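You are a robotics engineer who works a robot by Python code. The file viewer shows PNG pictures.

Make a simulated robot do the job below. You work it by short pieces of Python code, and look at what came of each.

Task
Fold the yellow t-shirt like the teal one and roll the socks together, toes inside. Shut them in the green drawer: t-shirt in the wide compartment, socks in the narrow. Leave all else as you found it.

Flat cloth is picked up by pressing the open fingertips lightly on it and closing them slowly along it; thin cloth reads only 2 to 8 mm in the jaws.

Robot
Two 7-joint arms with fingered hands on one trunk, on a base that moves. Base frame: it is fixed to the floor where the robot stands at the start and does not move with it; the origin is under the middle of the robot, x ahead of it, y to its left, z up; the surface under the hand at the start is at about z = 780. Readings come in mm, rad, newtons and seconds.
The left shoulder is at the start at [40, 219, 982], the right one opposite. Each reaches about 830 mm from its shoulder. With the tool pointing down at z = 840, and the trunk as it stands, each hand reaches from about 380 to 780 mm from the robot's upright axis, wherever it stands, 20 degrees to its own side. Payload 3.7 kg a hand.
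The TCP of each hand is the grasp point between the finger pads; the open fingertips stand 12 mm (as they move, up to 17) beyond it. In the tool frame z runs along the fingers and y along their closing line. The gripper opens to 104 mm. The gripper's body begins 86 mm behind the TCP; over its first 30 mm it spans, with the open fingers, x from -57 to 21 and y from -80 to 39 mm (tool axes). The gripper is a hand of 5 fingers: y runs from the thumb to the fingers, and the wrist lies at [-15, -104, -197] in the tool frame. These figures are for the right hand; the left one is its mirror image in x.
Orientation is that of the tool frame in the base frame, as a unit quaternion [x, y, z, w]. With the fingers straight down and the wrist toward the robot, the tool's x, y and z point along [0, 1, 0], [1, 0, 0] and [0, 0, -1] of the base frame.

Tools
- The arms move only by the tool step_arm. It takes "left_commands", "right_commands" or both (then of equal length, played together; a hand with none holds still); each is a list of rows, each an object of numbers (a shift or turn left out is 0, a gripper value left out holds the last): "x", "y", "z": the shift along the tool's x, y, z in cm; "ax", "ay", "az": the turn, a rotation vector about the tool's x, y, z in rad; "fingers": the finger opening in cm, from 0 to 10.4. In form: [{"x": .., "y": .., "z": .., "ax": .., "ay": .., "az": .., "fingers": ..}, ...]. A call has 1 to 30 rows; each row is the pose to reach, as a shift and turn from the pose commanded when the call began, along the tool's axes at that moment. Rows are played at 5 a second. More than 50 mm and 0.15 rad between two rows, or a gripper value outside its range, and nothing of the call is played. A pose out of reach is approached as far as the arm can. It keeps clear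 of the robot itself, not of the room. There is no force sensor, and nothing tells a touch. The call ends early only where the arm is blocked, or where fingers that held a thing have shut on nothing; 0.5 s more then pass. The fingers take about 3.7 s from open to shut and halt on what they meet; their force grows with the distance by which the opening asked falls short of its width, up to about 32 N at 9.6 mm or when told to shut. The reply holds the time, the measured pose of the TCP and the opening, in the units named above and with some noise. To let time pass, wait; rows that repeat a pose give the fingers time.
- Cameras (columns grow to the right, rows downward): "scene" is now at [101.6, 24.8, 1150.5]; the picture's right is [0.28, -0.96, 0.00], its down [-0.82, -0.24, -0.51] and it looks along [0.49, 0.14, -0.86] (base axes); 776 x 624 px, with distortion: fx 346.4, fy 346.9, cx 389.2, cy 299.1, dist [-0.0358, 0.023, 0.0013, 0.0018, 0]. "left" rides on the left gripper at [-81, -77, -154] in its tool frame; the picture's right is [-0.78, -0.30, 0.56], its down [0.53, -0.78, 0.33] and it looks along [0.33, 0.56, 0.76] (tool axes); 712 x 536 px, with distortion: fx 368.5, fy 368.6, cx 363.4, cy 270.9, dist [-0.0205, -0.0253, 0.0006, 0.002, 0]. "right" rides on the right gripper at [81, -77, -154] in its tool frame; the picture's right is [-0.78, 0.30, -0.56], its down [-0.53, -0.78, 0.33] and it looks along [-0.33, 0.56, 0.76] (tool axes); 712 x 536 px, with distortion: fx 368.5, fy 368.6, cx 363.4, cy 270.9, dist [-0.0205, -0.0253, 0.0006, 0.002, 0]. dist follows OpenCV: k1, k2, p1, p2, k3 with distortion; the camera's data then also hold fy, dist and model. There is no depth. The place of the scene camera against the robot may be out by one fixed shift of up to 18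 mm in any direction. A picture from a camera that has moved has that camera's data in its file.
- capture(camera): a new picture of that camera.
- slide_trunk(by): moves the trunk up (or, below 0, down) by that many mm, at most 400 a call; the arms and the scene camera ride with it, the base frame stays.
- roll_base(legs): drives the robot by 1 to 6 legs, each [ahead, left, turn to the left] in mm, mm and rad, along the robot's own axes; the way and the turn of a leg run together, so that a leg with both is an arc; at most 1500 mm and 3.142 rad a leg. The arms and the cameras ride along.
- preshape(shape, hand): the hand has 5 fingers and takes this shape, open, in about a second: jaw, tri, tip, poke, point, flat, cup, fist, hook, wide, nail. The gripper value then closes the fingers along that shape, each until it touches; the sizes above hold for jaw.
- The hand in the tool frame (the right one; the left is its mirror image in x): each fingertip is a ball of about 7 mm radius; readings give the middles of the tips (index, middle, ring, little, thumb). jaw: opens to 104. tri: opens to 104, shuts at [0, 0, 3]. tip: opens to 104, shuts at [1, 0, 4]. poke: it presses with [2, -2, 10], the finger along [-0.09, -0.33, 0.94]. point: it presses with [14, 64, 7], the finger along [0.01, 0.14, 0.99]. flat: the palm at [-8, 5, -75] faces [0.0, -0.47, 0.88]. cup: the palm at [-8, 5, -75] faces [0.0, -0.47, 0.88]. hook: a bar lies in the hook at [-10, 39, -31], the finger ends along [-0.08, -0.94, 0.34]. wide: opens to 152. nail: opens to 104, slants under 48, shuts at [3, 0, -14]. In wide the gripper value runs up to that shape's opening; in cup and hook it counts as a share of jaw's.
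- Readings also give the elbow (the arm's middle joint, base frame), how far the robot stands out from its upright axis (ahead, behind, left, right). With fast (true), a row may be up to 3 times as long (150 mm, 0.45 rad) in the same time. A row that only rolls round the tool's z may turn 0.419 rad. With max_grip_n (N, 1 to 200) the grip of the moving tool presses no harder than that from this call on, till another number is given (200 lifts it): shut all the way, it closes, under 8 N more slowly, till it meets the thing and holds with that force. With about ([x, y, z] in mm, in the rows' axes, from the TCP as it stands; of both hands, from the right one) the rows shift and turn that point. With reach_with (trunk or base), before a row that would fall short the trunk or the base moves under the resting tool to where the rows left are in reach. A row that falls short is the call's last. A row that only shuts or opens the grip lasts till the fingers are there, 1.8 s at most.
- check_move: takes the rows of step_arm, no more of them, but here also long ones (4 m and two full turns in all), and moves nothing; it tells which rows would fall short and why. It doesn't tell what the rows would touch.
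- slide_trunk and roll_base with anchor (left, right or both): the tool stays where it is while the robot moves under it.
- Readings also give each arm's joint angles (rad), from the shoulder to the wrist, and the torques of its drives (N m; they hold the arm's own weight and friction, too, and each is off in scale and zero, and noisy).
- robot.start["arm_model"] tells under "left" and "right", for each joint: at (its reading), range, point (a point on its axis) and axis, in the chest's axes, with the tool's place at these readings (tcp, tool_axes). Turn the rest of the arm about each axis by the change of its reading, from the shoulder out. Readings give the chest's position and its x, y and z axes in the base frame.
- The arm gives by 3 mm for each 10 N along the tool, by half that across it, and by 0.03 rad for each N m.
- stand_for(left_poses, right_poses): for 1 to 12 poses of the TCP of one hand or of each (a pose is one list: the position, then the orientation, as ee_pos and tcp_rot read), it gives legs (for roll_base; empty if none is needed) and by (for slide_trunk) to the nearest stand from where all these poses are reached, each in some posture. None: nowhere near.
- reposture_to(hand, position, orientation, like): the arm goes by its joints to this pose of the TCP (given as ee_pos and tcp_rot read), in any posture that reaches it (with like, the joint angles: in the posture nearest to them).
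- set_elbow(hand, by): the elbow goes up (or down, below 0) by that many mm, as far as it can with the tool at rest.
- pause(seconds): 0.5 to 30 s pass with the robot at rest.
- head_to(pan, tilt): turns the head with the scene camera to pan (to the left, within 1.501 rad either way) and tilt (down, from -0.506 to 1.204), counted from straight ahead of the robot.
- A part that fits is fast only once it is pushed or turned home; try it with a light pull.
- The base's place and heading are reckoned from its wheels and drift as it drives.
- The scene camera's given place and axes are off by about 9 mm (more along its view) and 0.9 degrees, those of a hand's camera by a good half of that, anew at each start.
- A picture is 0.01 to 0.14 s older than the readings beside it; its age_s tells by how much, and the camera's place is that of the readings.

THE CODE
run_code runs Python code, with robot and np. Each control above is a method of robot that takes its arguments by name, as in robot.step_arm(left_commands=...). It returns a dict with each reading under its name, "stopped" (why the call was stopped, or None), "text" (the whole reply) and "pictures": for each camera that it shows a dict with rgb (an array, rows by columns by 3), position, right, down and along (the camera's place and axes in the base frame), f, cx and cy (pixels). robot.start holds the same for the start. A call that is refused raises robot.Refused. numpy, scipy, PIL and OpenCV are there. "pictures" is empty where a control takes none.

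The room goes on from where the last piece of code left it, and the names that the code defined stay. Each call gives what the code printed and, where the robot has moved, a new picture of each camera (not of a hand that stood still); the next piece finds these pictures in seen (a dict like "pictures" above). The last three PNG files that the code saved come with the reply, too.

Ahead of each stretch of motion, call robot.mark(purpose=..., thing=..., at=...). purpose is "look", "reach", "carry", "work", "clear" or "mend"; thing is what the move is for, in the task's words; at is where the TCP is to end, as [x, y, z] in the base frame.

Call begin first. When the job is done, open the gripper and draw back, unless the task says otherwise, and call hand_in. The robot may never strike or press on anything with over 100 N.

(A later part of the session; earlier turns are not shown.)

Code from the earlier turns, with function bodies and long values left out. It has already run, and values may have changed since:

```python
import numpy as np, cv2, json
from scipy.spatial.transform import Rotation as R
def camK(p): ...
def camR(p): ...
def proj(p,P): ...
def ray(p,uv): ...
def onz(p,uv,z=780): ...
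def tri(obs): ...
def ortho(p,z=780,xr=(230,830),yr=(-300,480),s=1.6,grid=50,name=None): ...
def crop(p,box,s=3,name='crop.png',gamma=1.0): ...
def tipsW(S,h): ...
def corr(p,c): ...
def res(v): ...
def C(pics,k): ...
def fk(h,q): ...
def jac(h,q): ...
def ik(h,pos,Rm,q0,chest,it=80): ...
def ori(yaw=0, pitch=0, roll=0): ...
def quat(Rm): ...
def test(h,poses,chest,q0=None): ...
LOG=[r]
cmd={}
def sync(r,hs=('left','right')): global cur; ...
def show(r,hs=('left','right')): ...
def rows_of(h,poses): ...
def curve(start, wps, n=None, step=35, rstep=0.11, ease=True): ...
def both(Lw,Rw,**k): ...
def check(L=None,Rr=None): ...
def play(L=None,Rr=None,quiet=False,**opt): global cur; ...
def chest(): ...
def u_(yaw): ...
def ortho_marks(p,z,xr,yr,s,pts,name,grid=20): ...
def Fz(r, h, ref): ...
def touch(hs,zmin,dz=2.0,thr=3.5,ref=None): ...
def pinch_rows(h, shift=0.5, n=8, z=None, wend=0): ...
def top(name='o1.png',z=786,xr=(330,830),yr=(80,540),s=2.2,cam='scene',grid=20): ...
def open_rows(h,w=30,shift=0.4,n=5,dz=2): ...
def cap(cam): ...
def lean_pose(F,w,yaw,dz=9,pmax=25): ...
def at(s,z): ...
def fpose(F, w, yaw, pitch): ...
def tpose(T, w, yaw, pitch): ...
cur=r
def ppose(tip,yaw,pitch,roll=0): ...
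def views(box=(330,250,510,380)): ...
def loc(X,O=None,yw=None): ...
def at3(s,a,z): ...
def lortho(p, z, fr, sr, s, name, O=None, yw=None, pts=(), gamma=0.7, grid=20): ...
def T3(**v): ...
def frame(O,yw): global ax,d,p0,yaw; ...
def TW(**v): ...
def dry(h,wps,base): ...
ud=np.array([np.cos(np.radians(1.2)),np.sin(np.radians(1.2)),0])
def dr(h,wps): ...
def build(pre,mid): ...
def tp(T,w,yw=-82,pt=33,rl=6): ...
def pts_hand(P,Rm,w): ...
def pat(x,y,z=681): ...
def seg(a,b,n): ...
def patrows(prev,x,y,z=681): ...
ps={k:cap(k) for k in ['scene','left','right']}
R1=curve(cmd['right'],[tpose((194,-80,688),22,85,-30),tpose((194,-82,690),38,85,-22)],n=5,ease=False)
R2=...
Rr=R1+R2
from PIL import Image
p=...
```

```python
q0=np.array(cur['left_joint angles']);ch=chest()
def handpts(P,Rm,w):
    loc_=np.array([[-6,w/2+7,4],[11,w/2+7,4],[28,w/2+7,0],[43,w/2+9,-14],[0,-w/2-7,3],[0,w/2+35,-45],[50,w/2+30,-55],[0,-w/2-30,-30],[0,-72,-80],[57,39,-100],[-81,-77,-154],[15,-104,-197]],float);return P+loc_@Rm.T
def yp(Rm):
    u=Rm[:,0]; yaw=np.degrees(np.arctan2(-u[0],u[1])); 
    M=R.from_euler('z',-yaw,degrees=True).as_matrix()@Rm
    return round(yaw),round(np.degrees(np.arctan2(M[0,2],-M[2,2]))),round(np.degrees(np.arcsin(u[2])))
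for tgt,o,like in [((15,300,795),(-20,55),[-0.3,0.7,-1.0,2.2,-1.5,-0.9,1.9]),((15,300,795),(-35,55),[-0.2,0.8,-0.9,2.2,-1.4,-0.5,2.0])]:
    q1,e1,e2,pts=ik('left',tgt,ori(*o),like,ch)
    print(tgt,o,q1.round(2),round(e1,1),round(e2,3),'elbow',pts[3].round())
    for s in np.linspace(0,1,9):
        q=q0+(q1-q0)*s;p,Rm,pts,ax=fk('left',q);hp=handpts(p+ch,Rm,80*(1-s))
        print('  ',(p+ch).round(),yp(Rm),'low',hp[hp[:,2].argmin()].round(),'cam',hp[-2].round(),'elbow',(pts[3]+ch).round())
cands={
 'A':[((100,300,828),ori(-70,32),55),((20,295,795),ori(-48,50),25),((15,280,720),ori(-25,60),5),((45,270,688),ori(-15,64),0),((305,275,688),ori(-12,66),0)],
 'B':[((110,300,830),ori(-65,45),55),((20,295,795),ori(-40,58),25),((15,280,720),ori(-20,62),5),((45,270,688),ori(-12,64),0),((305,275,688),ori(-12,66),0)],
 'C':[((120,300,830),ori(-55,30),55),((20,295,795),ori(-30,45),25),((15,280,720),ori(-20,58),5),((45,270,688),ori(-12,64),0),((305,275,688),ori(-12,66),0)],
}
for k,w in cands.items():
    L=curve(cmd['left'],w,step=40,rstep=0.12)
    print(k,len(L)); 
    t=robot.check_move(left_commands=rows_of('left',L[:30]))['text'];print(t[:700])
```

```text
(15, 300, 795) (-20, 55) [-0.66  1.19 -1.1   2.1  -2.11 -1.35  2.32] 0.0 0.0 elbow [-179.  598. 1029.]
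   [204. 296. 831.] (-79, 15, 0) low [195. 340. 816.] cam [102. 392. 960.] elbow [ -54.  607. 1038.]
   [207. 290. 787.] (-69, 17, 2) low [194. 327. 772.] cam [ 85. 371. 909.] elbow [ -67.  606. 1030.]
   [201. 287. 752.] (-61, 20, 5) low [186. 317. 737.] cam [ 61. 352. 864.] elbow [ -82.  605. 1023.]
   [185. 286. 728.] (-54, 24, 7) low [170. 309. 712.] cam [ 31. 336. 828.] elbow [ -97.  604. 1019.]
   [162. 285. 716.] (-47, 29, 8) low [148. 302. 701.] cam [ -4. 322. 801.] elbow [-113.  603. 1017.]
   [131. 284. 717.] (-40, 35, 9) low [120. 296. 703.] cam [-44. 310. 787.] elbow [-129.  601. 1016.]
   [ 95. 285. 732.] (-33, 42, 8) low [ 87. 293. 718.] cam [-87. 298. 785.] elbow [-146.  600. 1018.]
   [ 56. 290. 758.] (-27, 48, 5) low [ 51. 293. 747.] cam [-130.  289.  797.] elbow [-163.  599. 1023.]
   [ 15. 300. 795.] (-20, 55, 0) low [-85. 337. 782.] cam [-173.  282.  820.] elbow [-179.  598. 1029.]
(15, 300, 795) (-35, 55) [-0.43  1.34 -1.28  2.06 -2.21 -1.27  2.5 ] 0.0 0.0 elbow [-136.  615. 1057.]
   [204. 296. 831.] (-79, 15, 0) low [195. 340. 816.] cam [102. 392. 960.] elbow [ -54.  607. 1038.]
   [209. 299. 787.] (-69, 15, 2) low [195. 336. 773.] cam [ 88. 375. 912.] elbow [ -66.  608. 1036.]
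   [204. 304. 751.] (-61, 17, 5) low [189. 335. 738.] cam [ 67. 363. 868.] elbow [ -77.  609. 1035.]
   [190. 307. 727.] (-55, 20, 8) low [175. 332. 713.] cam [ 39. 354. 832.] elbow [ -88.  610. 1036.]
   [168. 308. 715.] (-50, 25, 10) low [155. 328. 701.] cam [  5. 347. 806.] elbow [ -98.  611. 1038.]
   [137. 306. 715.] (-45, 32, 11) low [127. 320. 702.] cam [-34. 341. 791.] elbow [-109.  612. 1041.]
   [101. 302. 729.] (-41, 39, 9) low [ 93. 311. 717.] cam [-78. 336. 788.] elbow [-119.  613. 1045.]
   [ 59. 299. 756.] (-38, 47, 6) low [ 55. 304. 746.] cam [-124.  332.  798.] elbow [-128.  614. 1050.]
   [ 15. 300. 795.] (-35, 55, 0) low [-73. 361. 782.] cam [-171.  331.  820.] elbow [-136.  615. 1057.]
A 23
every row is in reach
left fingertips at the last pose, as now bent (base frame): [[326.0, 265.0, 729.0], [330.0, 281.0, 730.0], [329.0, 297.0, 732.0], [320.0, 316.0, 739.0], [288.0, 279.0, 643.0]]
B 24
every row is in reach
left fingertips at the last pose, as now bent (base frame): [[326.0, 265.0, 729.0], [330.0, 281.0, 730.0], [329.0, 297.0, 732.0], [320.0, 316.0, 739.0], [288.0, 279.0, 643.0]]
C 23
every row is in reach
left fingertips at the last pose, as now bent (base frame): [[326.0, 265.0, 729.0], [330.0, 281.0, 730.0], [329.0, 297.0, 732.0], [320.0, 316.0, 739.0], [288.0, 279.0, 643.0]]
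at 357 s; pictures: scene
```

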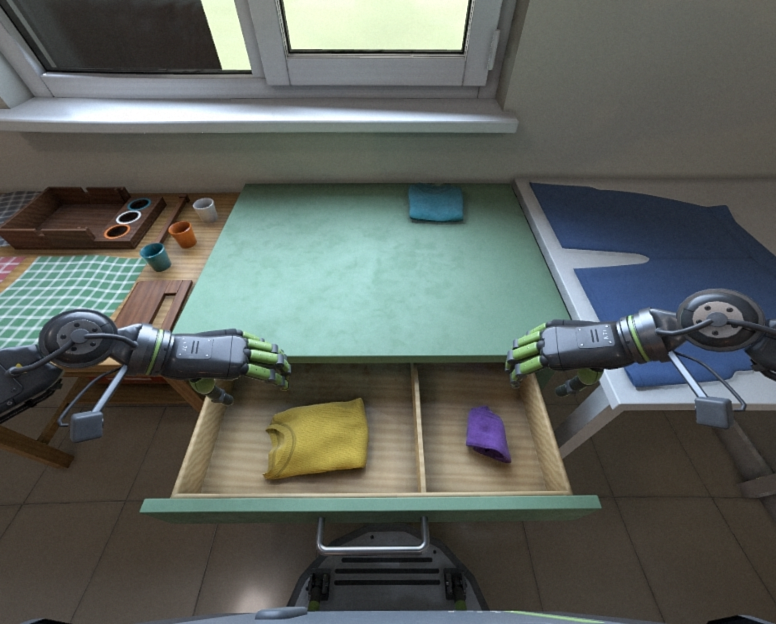

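```python
p=cap('scene')
crop(p,(130,480,370,570),5,'c1.png',0.7)
print(p['position'])
for uv in [(141,513),(220,513),(260,512.5),(370,511.5),(601,508)]:
    print(uv,np.round(onz(p,uv,752)))
for z in (752,720,700,680,660,640,620):
    print(z,np.round(proj(p,np.array([54.,270,z])),1), np.round(proj(p,np.array([51.,450,z])),1))
wA=[((100,297,828),ori(-68,33),52),((18,288,792),ori(-45,51),24),((12,272,722),ori(-22,61),4),((36,262,686),ori(-13,65),0)]
L=curve(cmd['left'],wA,step=35,rstep=0.11)
print(len(L))
for i,(P,Rm,w) in enumerate(L):
    wa=max(w,80-5.6*max(0,i-1))
    hp=handpts(P,Rm,wa)
    dx=np.maximum(np.maximum(54-hp[:,0],hp[:,0]-76),0);dz=np.maximum(hp[:,2]-752,0)
    d=np.hypot(dx,dz);print(i,P.round(),yp(Rm),round(w),'gap',d.min().round(),d.argmin())
check(L)
```

```text
[ -33.128   98.182 1321.522]
(141, 513) [[ 57. 449. 752.]]
(220, 513) [[ 57. 336. 752.]]
(260, 512.5) [[ 58. 279. 752.]]
(370, 511.5) [[ 61. 122. 752.]]
(601, 508) [[  66. -211.  752.]]
752 [[265.7 515.8]] [[138.4 517.6]]
720 [[271.4 519.7]] [[150.2 521.3]]
700 [[274.7 522. ]] [[157.  523.5]]
680 [[277.8 524.1]] [[163.4 525.6]]
660 [[280.8 526.1]] [[169.5 527.5]]
640 [[283.6 528. ]] [[175.2 529.4]]
620 [[286.2 529.8]] [[180.7 531.1]]
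17
0 [185. 300. 830.] (-76, 18, 0) 75 gap 116.0 4
1 [163. 299. 830.] (-74, 21, 0) 70 gap 95.0 4
2 [139. 299. 829.] (-72, 25, 0) 64 gap 76.0 4
3 [116. 298. 829.] (-70, 30, 0) 57 gap 60.0 4
4 [ 95. 297. 828.] (-67, 34, 0) 51 gap 52.0 4
5 [ 74. 295. 824.] (-62, 37, 1) 45 gap 48.0 4
6 [ 53. 294. 818.] (-58, 41, 1) 40 gap 44.0 4
7 [ 35. 292. 809.] (-53, 45, 1) 34 gap 46.0 4
8 [ 22. 290. 800.] (-48, 48, 0) 28 gap 49.0 4
9 [ 17. 287. 789.] (-44, 52, 0) 23 gap 49.0 4
10 [ 15. 284. 776.] (-38, 54, 0) 18 gap 43.0 2
11 [ 14. 281. 761.] (-33, 56, 1) 14 gap 30.0 2
12 [ 13. 277. 744.] (-28, 58, 0) 9 gap 22.0 2
13 [ 12. 274. 728.] (-24, 60, 0) 6 gap 25.0 2
14 [ 14. 270. 713.] (-20, 62, 0) 3 gap 25.0 2
15 [ 25. 266. 699.] (-16, 64, 0) 1 gap 18.0 2
16 [ 36. 262. 686.] (-13, 65, 0) 0 gap 9.0 2
every row is in reach
left fingertips at the last pose, as now bent (base frame): [[57.0, 251.0, 727.0], [61.0, 267.0, 728.0], [61.0, 284.0, 729.0], [52.0, 302.0, 737.0], [18.0, 266.0, 641.0]]
at 357 s; pictures: scene, c1.png
```

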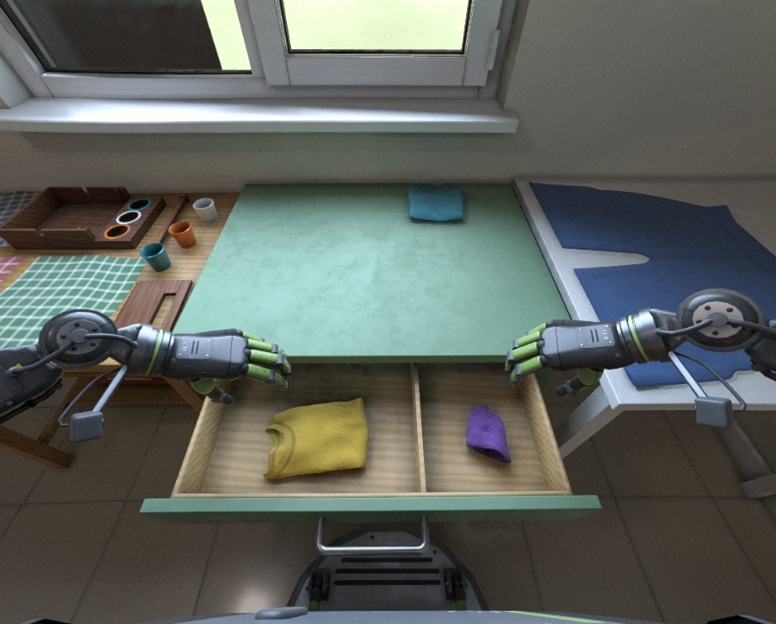

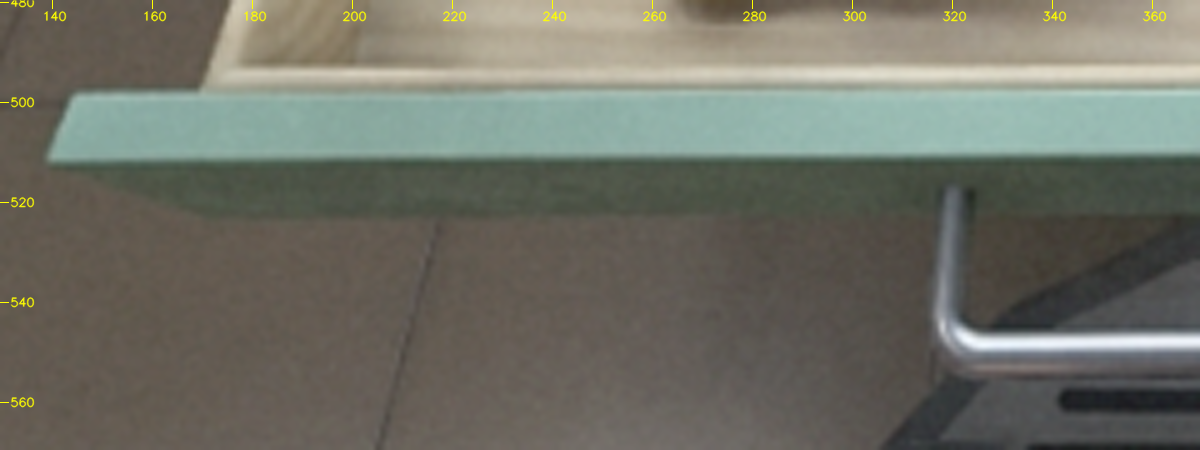

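```python
wA=[((100,297,828),ori(-68,33),52),((20,288,792),ori(-45,51),24),((14,272,722),ori(-22,61),4),((39,262,686),ori(-13,65),0)]
L=curve(cmd['left'],wA,step=35,rstep=0.11)
robot.mark(purpose='reach',thing='green drawer',at=[39,262,686])
r=play(L,max_grip_n=20)
ref=r
print(r['left_elbow'],tipsW(r,'left'))
```

```text
t 361.9 stopped None base [-143.5, 89.9, 0.008] chest [-143.8, 92.0, 1140.0]
left [38.0, 261.9, 685.6] err [-1.  -0.1 -0.4] rerr [-0.002  0.001  0.001] w 0.0 q [-0.38, 0.72, -1.23, 1.51, 0.97, 1.51, -0.68]
    tau [-1.87, 6.21, -0.09, 4.06, -0.59, 0.85, 0.21] tips [[-5.9, 2.5, 4.4], [10.8, 3.4, 3.6], [26.8, 4.2, 0.6], [1.3, -6.5, 2.1]]
[-191.2, 508.1, 905.1] [[ 41.592 255.019 686.016]
 [ 45.004 271.373 687.136]
 [ 46.276 287.503 689.098]
 [ 39.611 305.673 694.553]
 [ 37.463 263.344 678.819]]
at 362 s; pictures: scene, left
```

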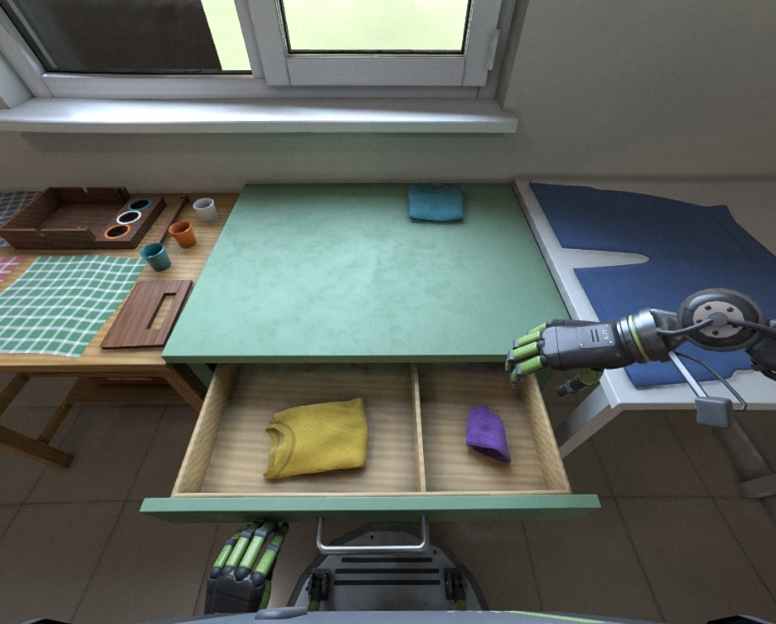

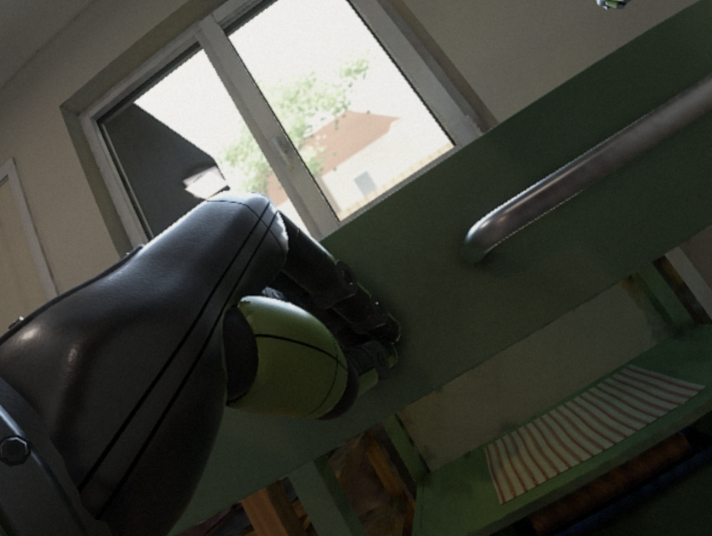

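```python
P0=cmd['left'][0].copy();Rp=cmd['left'][1].copy()
n=17;u=np.arange(1,n+1)/n;s=0.15*u+0.85*(3*u*u-2*u**3)
L=[(P0+ud*258*si,Rp,0) for si in s]
t=check(L)
if t.startswith('every'):
    robot.mark(purpose='work',thing='green drawer',at=(P0+ud*268).round().tolist())
    r=play(L)
    print(r['left_elbow'],tipsW(r,'left').round())
```

```text
every row is in reach
left fingertips at the last pose, as now bent (base frame): [[300.0, 261.0, 687.0], [303.0, 277.0, 687.0], [305.0, 293.0, 689.0], [298.0, 311.0, 695.0], [296.0, 269.0, 679.0]]
t 365.7 stopped None base [-143.5, 89.9, 0.008] chest [-143.4, 91.9, 1140.5]
left [294.9, 266.7, 685.4] err [-2.  -0.7 -0.6] rerr [-0.003 -0.001 -0.001] w 0.0 q [0.11, 0.63, -1.11, 1.34, 1.18, 1.07, -0.52]
    tau [7.54, 5.95, 6.2, 4.18, -0.07, 0.99, 0.06] tips [[-6.5, 0.8, 3.8], [9.9, 1.8, 4.0], [27.7, 0.5, -1.2], [0.8, -8.7, 3.2]]
[-67.8, 484.0, 876.2] [[297. 260. 685.]
 [301. 275. 685.]
 [300. 294. 686.]
 [297. 310. 694.]
 [294. 268. 676.]]
at 366 s; pictures: scene, left
```

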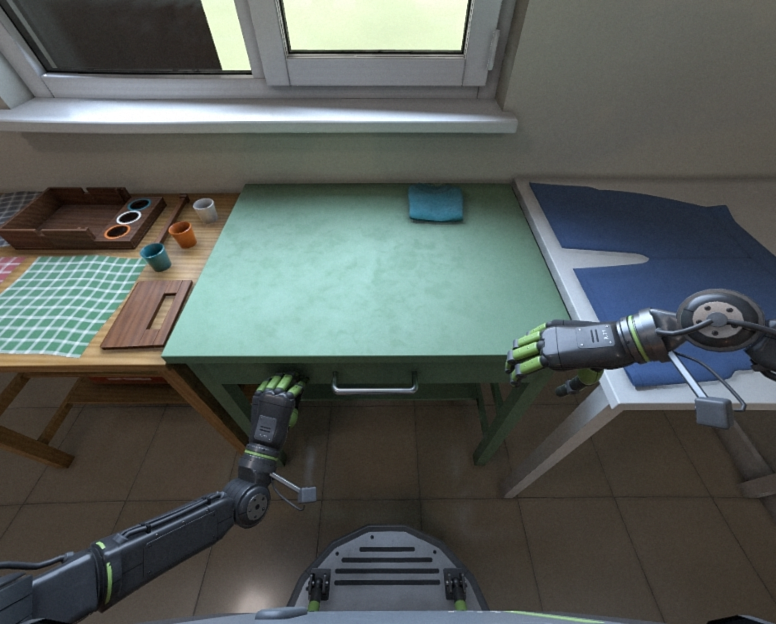

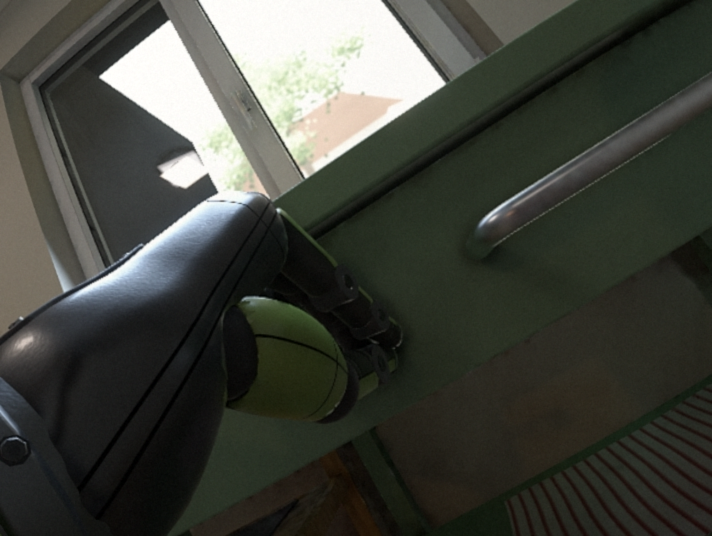

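```python
p=cap('scene');crop(p,(220,340,460,420),5,'c1.png',0.7)
g=p['rgb'][380:402,355:400].astype(float).mean((1,2));print(np.round(g))
print(onz(p,(375,391.3),700), proj(p,np.array([274,120,700.])))
print(Fz(r,'left',ref))
print(list(ps.keys())[:80])
```

```text
[ 41.  41.  41.  35.  26.  26.  24.  30.  96. 193. 143. 100.  62.  51.  38.  32.  31.  30.  33.  40.  39.  40.]
[[271.253 121.238 700.   ]] [[375.669 389.981]]
[-20.7   0.9  -0.1]
['scene', 'left', 'right']
at 366 s; pictures: c1.png
```

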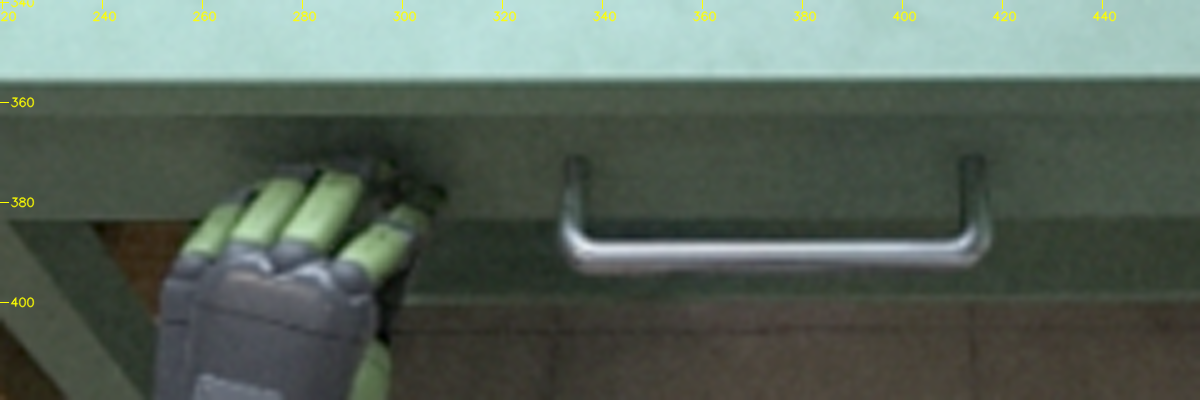

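```python
def barrow(n=3):
    out=[]
    for _ in range(n):
        p=cap('scene');g=p['rgb'][380:398,355:400].astype(float).mean((1,2));g=np.clip(g-45,0,None)
        v=380+(g*np.arange(len(g))).sum()/g.sum();out.append(onz(p,(375,v),700).ravel()[0])
    return round(v,2),np.round(out,1)
print('before',barrow(),'open bar',onz(p,(372,549.5),700))
robot.mark(purpose='work',thing='green drawer',at=(P0+ud*268).round().tolist())
P1=cmd['left'][0].copy()
r=play([(P1+ud*d,Rp,0) for d in (2.5,5,7)])
print(barrow(),Fz(r,'left',ref),tipsW(r,'left').round()[:3])
```

```text
before (np.float64(389.62), array([274.8, 274.8, 274.8])) open bar [[ 19.995 118.951 700.   ]]
t 366.6 stopped None base [-143.5, 89.9, 0.008] chest [-143.3, 91.9, 1140.5]
left [301.5, 267.0, 685.3] err [-2.4 -0.5 -0.7] rerr [-0.001  0.    -0.001] w 0.0 q [0.12, 0.62, -1.11, 1.33, 1.18, 1.06, -0.52]
    tau [8.18, 5.48, 6.51, 4.1, -0.12, 1.11, 0.13] tips [[-6.5, 0.8, 3.8], [9.4, 1.3, 3.4], [27.7, 0.5, -1.2], [0.8, -8.7, 3.2]]
(np.float64(386.72), array([280.8, 280.8, 280.8])) [-22.5   1.6   0.1] [[304. 260. 684.]
 [307. 275. 685.]
 [307. 294. 686.]]
at 367 s; pictures: scene, left
```

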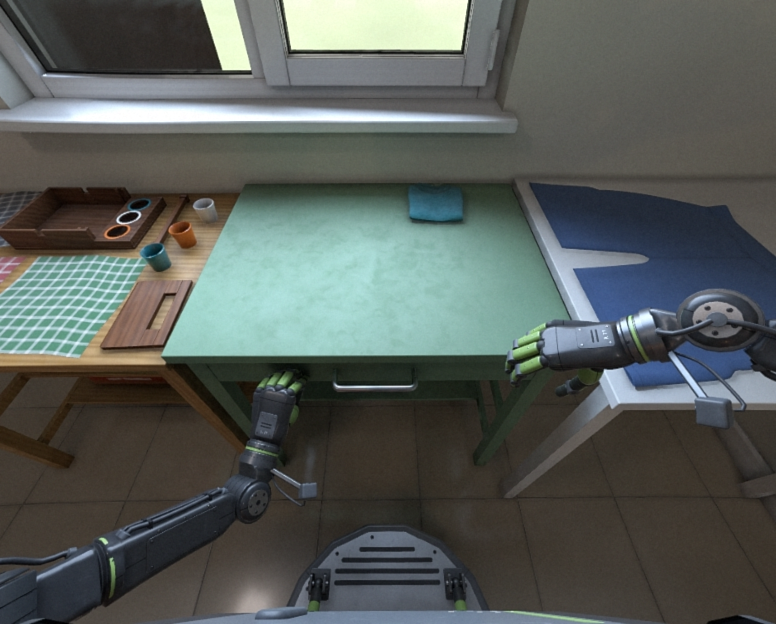

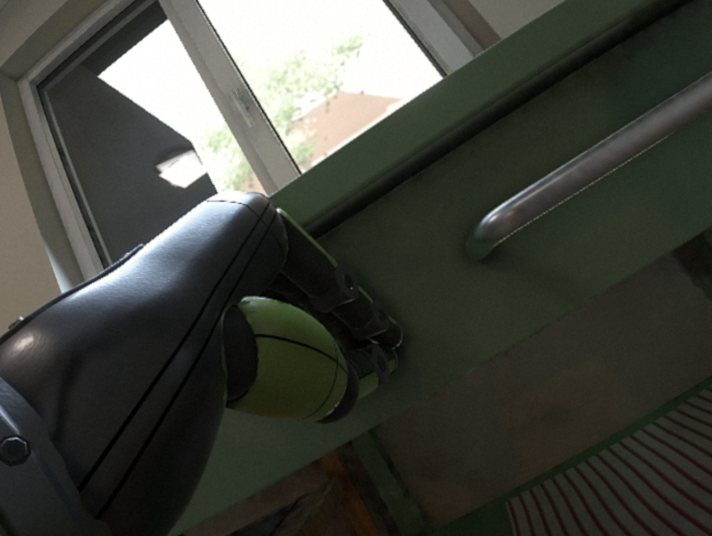

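```python
P1=cmd['left'][0].copy()
r=play([(P1+ud*d,Rp,0) for d in (2,4,6)])
print(barrow(1),Fz(r,'left',ref),tipsW(r,'left').round()[:3])
```

```text
t 367.7 stopped None base [-143.5, 89.9, 0.008] chest [-144.4, 91.5, 1140.4]
left [304.9, 266.7, 686.0] err [-5. -1.  0.] rerr [-0.002 -0.001  0.002] w 0.0 q [0.13, 0.61, -1.1, 1.32, 1.18, 1.06, -0.51]
    tau [9.2, 6.8, 8.16, 3.83, 0.34, 0.88, -0.05] tips [[-6.5, 0.8, 3.8], [9.4, 0.2, 1.9], [27.1, 0.3, -1.4], [0.8, -8.7, 3.2]]
(np.float64(385.89), array([282.2])) [-24.9  -0.7  -0.1] [[307. 260. 685.]
 [309. 275. 685.]
 [310. 293. 687.]]
at 368 s; pictures: scene, left
```

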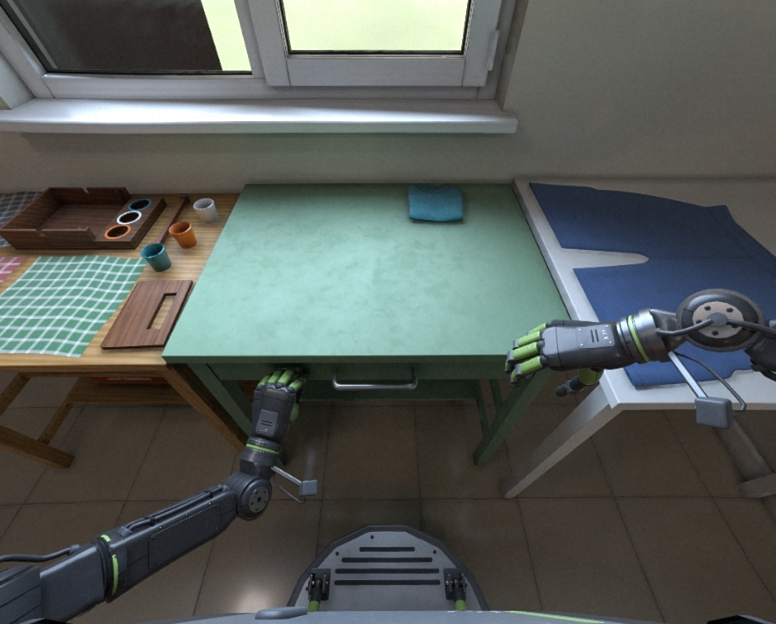

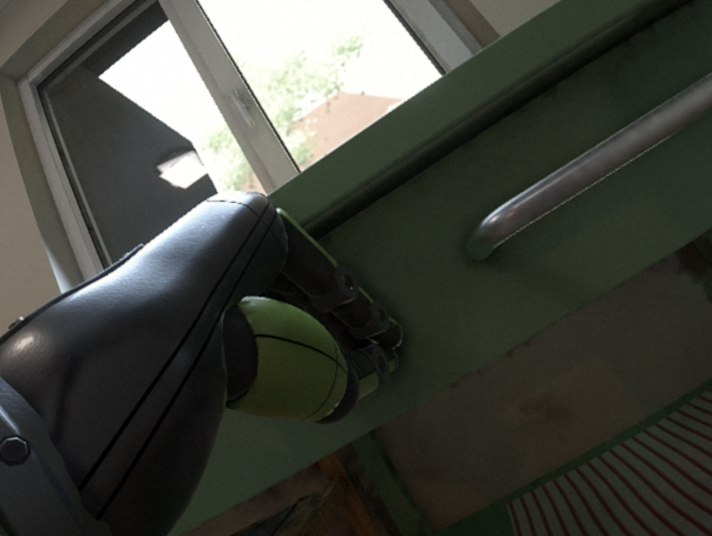

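```python
Lw=[((255,267,688),Rp,12),((195,280,715),ori(-15,62),50),((160,300,760),ori(-18,58),80)]
Rw=[((160,-165,880),ori(74,12),80)]
L=curve(cmd['left'],Lw,n=14);Rr=curve(cmd['right'],Rw,n=14)
t=check(L,Rr)
if t.startswith('every'):
    robot.mark(purpose='clear',thing='green drawer',at=[160,300,760])
    r=play(L,Rr)
    print(barrow(1))
    p=cap('scene');crop(p,(150,330,590,450),3,'c1.png',0.6)
```

```text
every row is in reach
left fingertips at the last pose, as now bent (base frame): [[161.0, 292.0, 759.0], [165.0, 309.0, 760.0], [167.0, 326.0, 760.0], [166.0, 343.0, 770.0], [158.0, 302.0, 751.0]]
right fingertips at the last pose, as now bent (base frame): [[164.0, -130.0, 883.0], [180.0, -134.0, 883.0], [196.0, -140.0, 887.0], [211.0, -143.0, 900.0], [151.0, -197.0, 870.0]]
t 371.8 stopped None base [-143.5, 89.9, 0.008] chest [-143.7, 92.2, 1140.2]
left [159.2, 299.8, 760.0] err [-0.8 -0.2  0. ] rerr [ 0.001 -0.003  0.005] w 79.6 q [-0.22, 1.06, -1.09, 1.95, 1.26, 1.11, -0.73]
    tau [1.97, 8.78, 3.15, 5.24, -0.6, 0.95, 0.16] tips [[-6.1, 47.4, 3.9], [11.4, 47.0, 3.9], [28.1, 46.8, 0.1], [0.1, -48.6, 3.3]]
right [159.5, -165.0, 879.8] err [-0.5  0.  -0.2] rerr [-0.001  0.001 -0.001] w 78.8 q [1.08, 1.66, -1.45, 2.21, -0.93, 0.72, 1.95]
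    tau [3.27, 3.21, 5.73, 1.09, 0.5, -0.26, 0.07] tips [[6.5, 47.5, 4.7], [-10.9, 46.9, 4.4], [-28.3, 47.0, 1.6], [0.0, -47.9, 2.6]]
(np.float64(385.86), array([282.3]))
at 372 s; pictures: scene, right, left, c1.png
```

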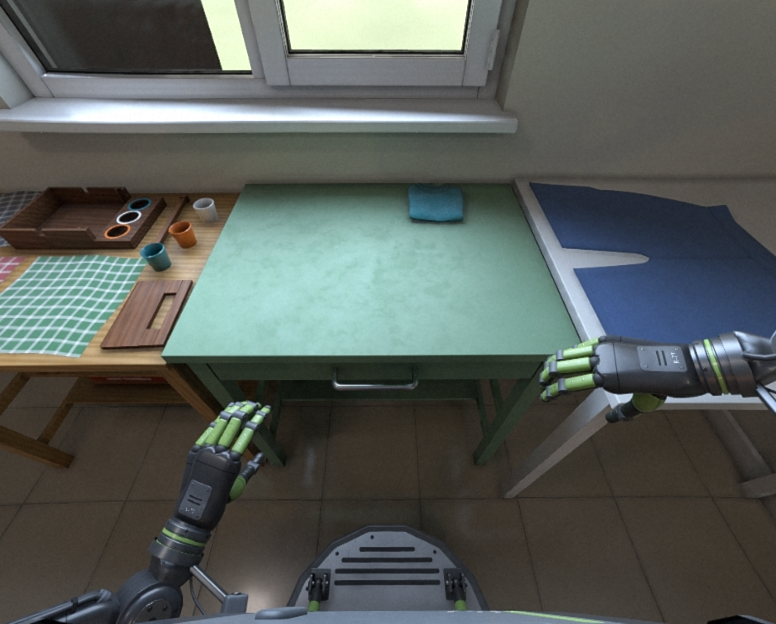

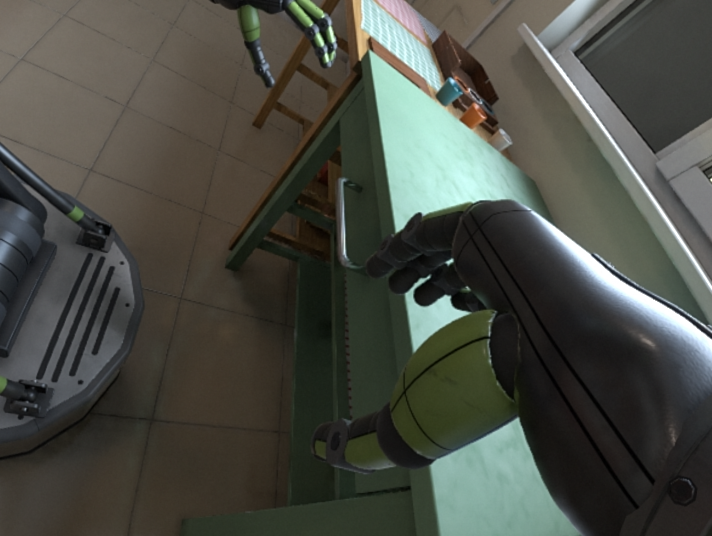

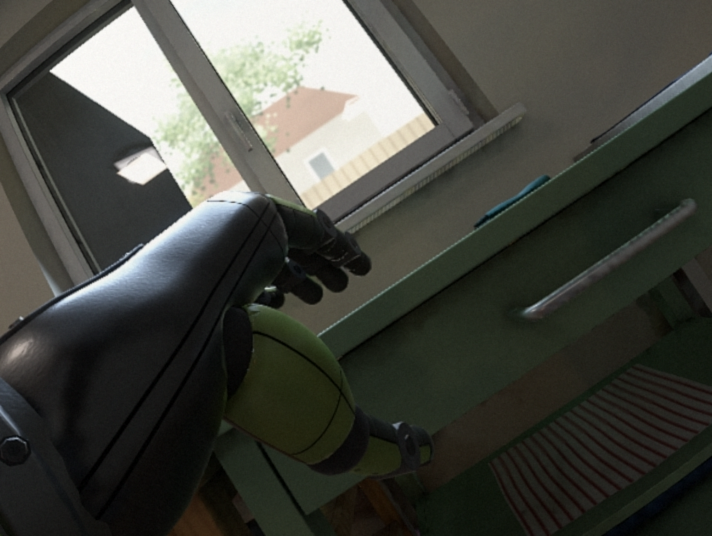

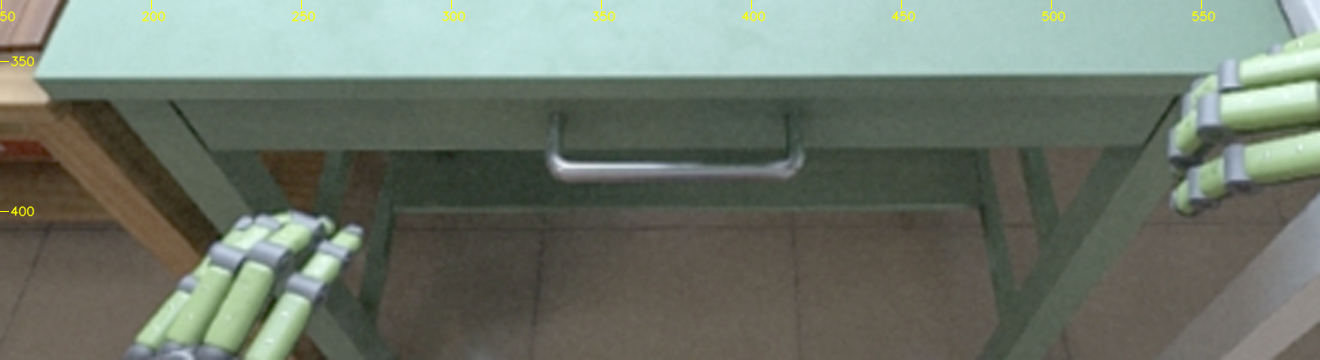

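Request:
hand_in()

```text
Handed in.
```

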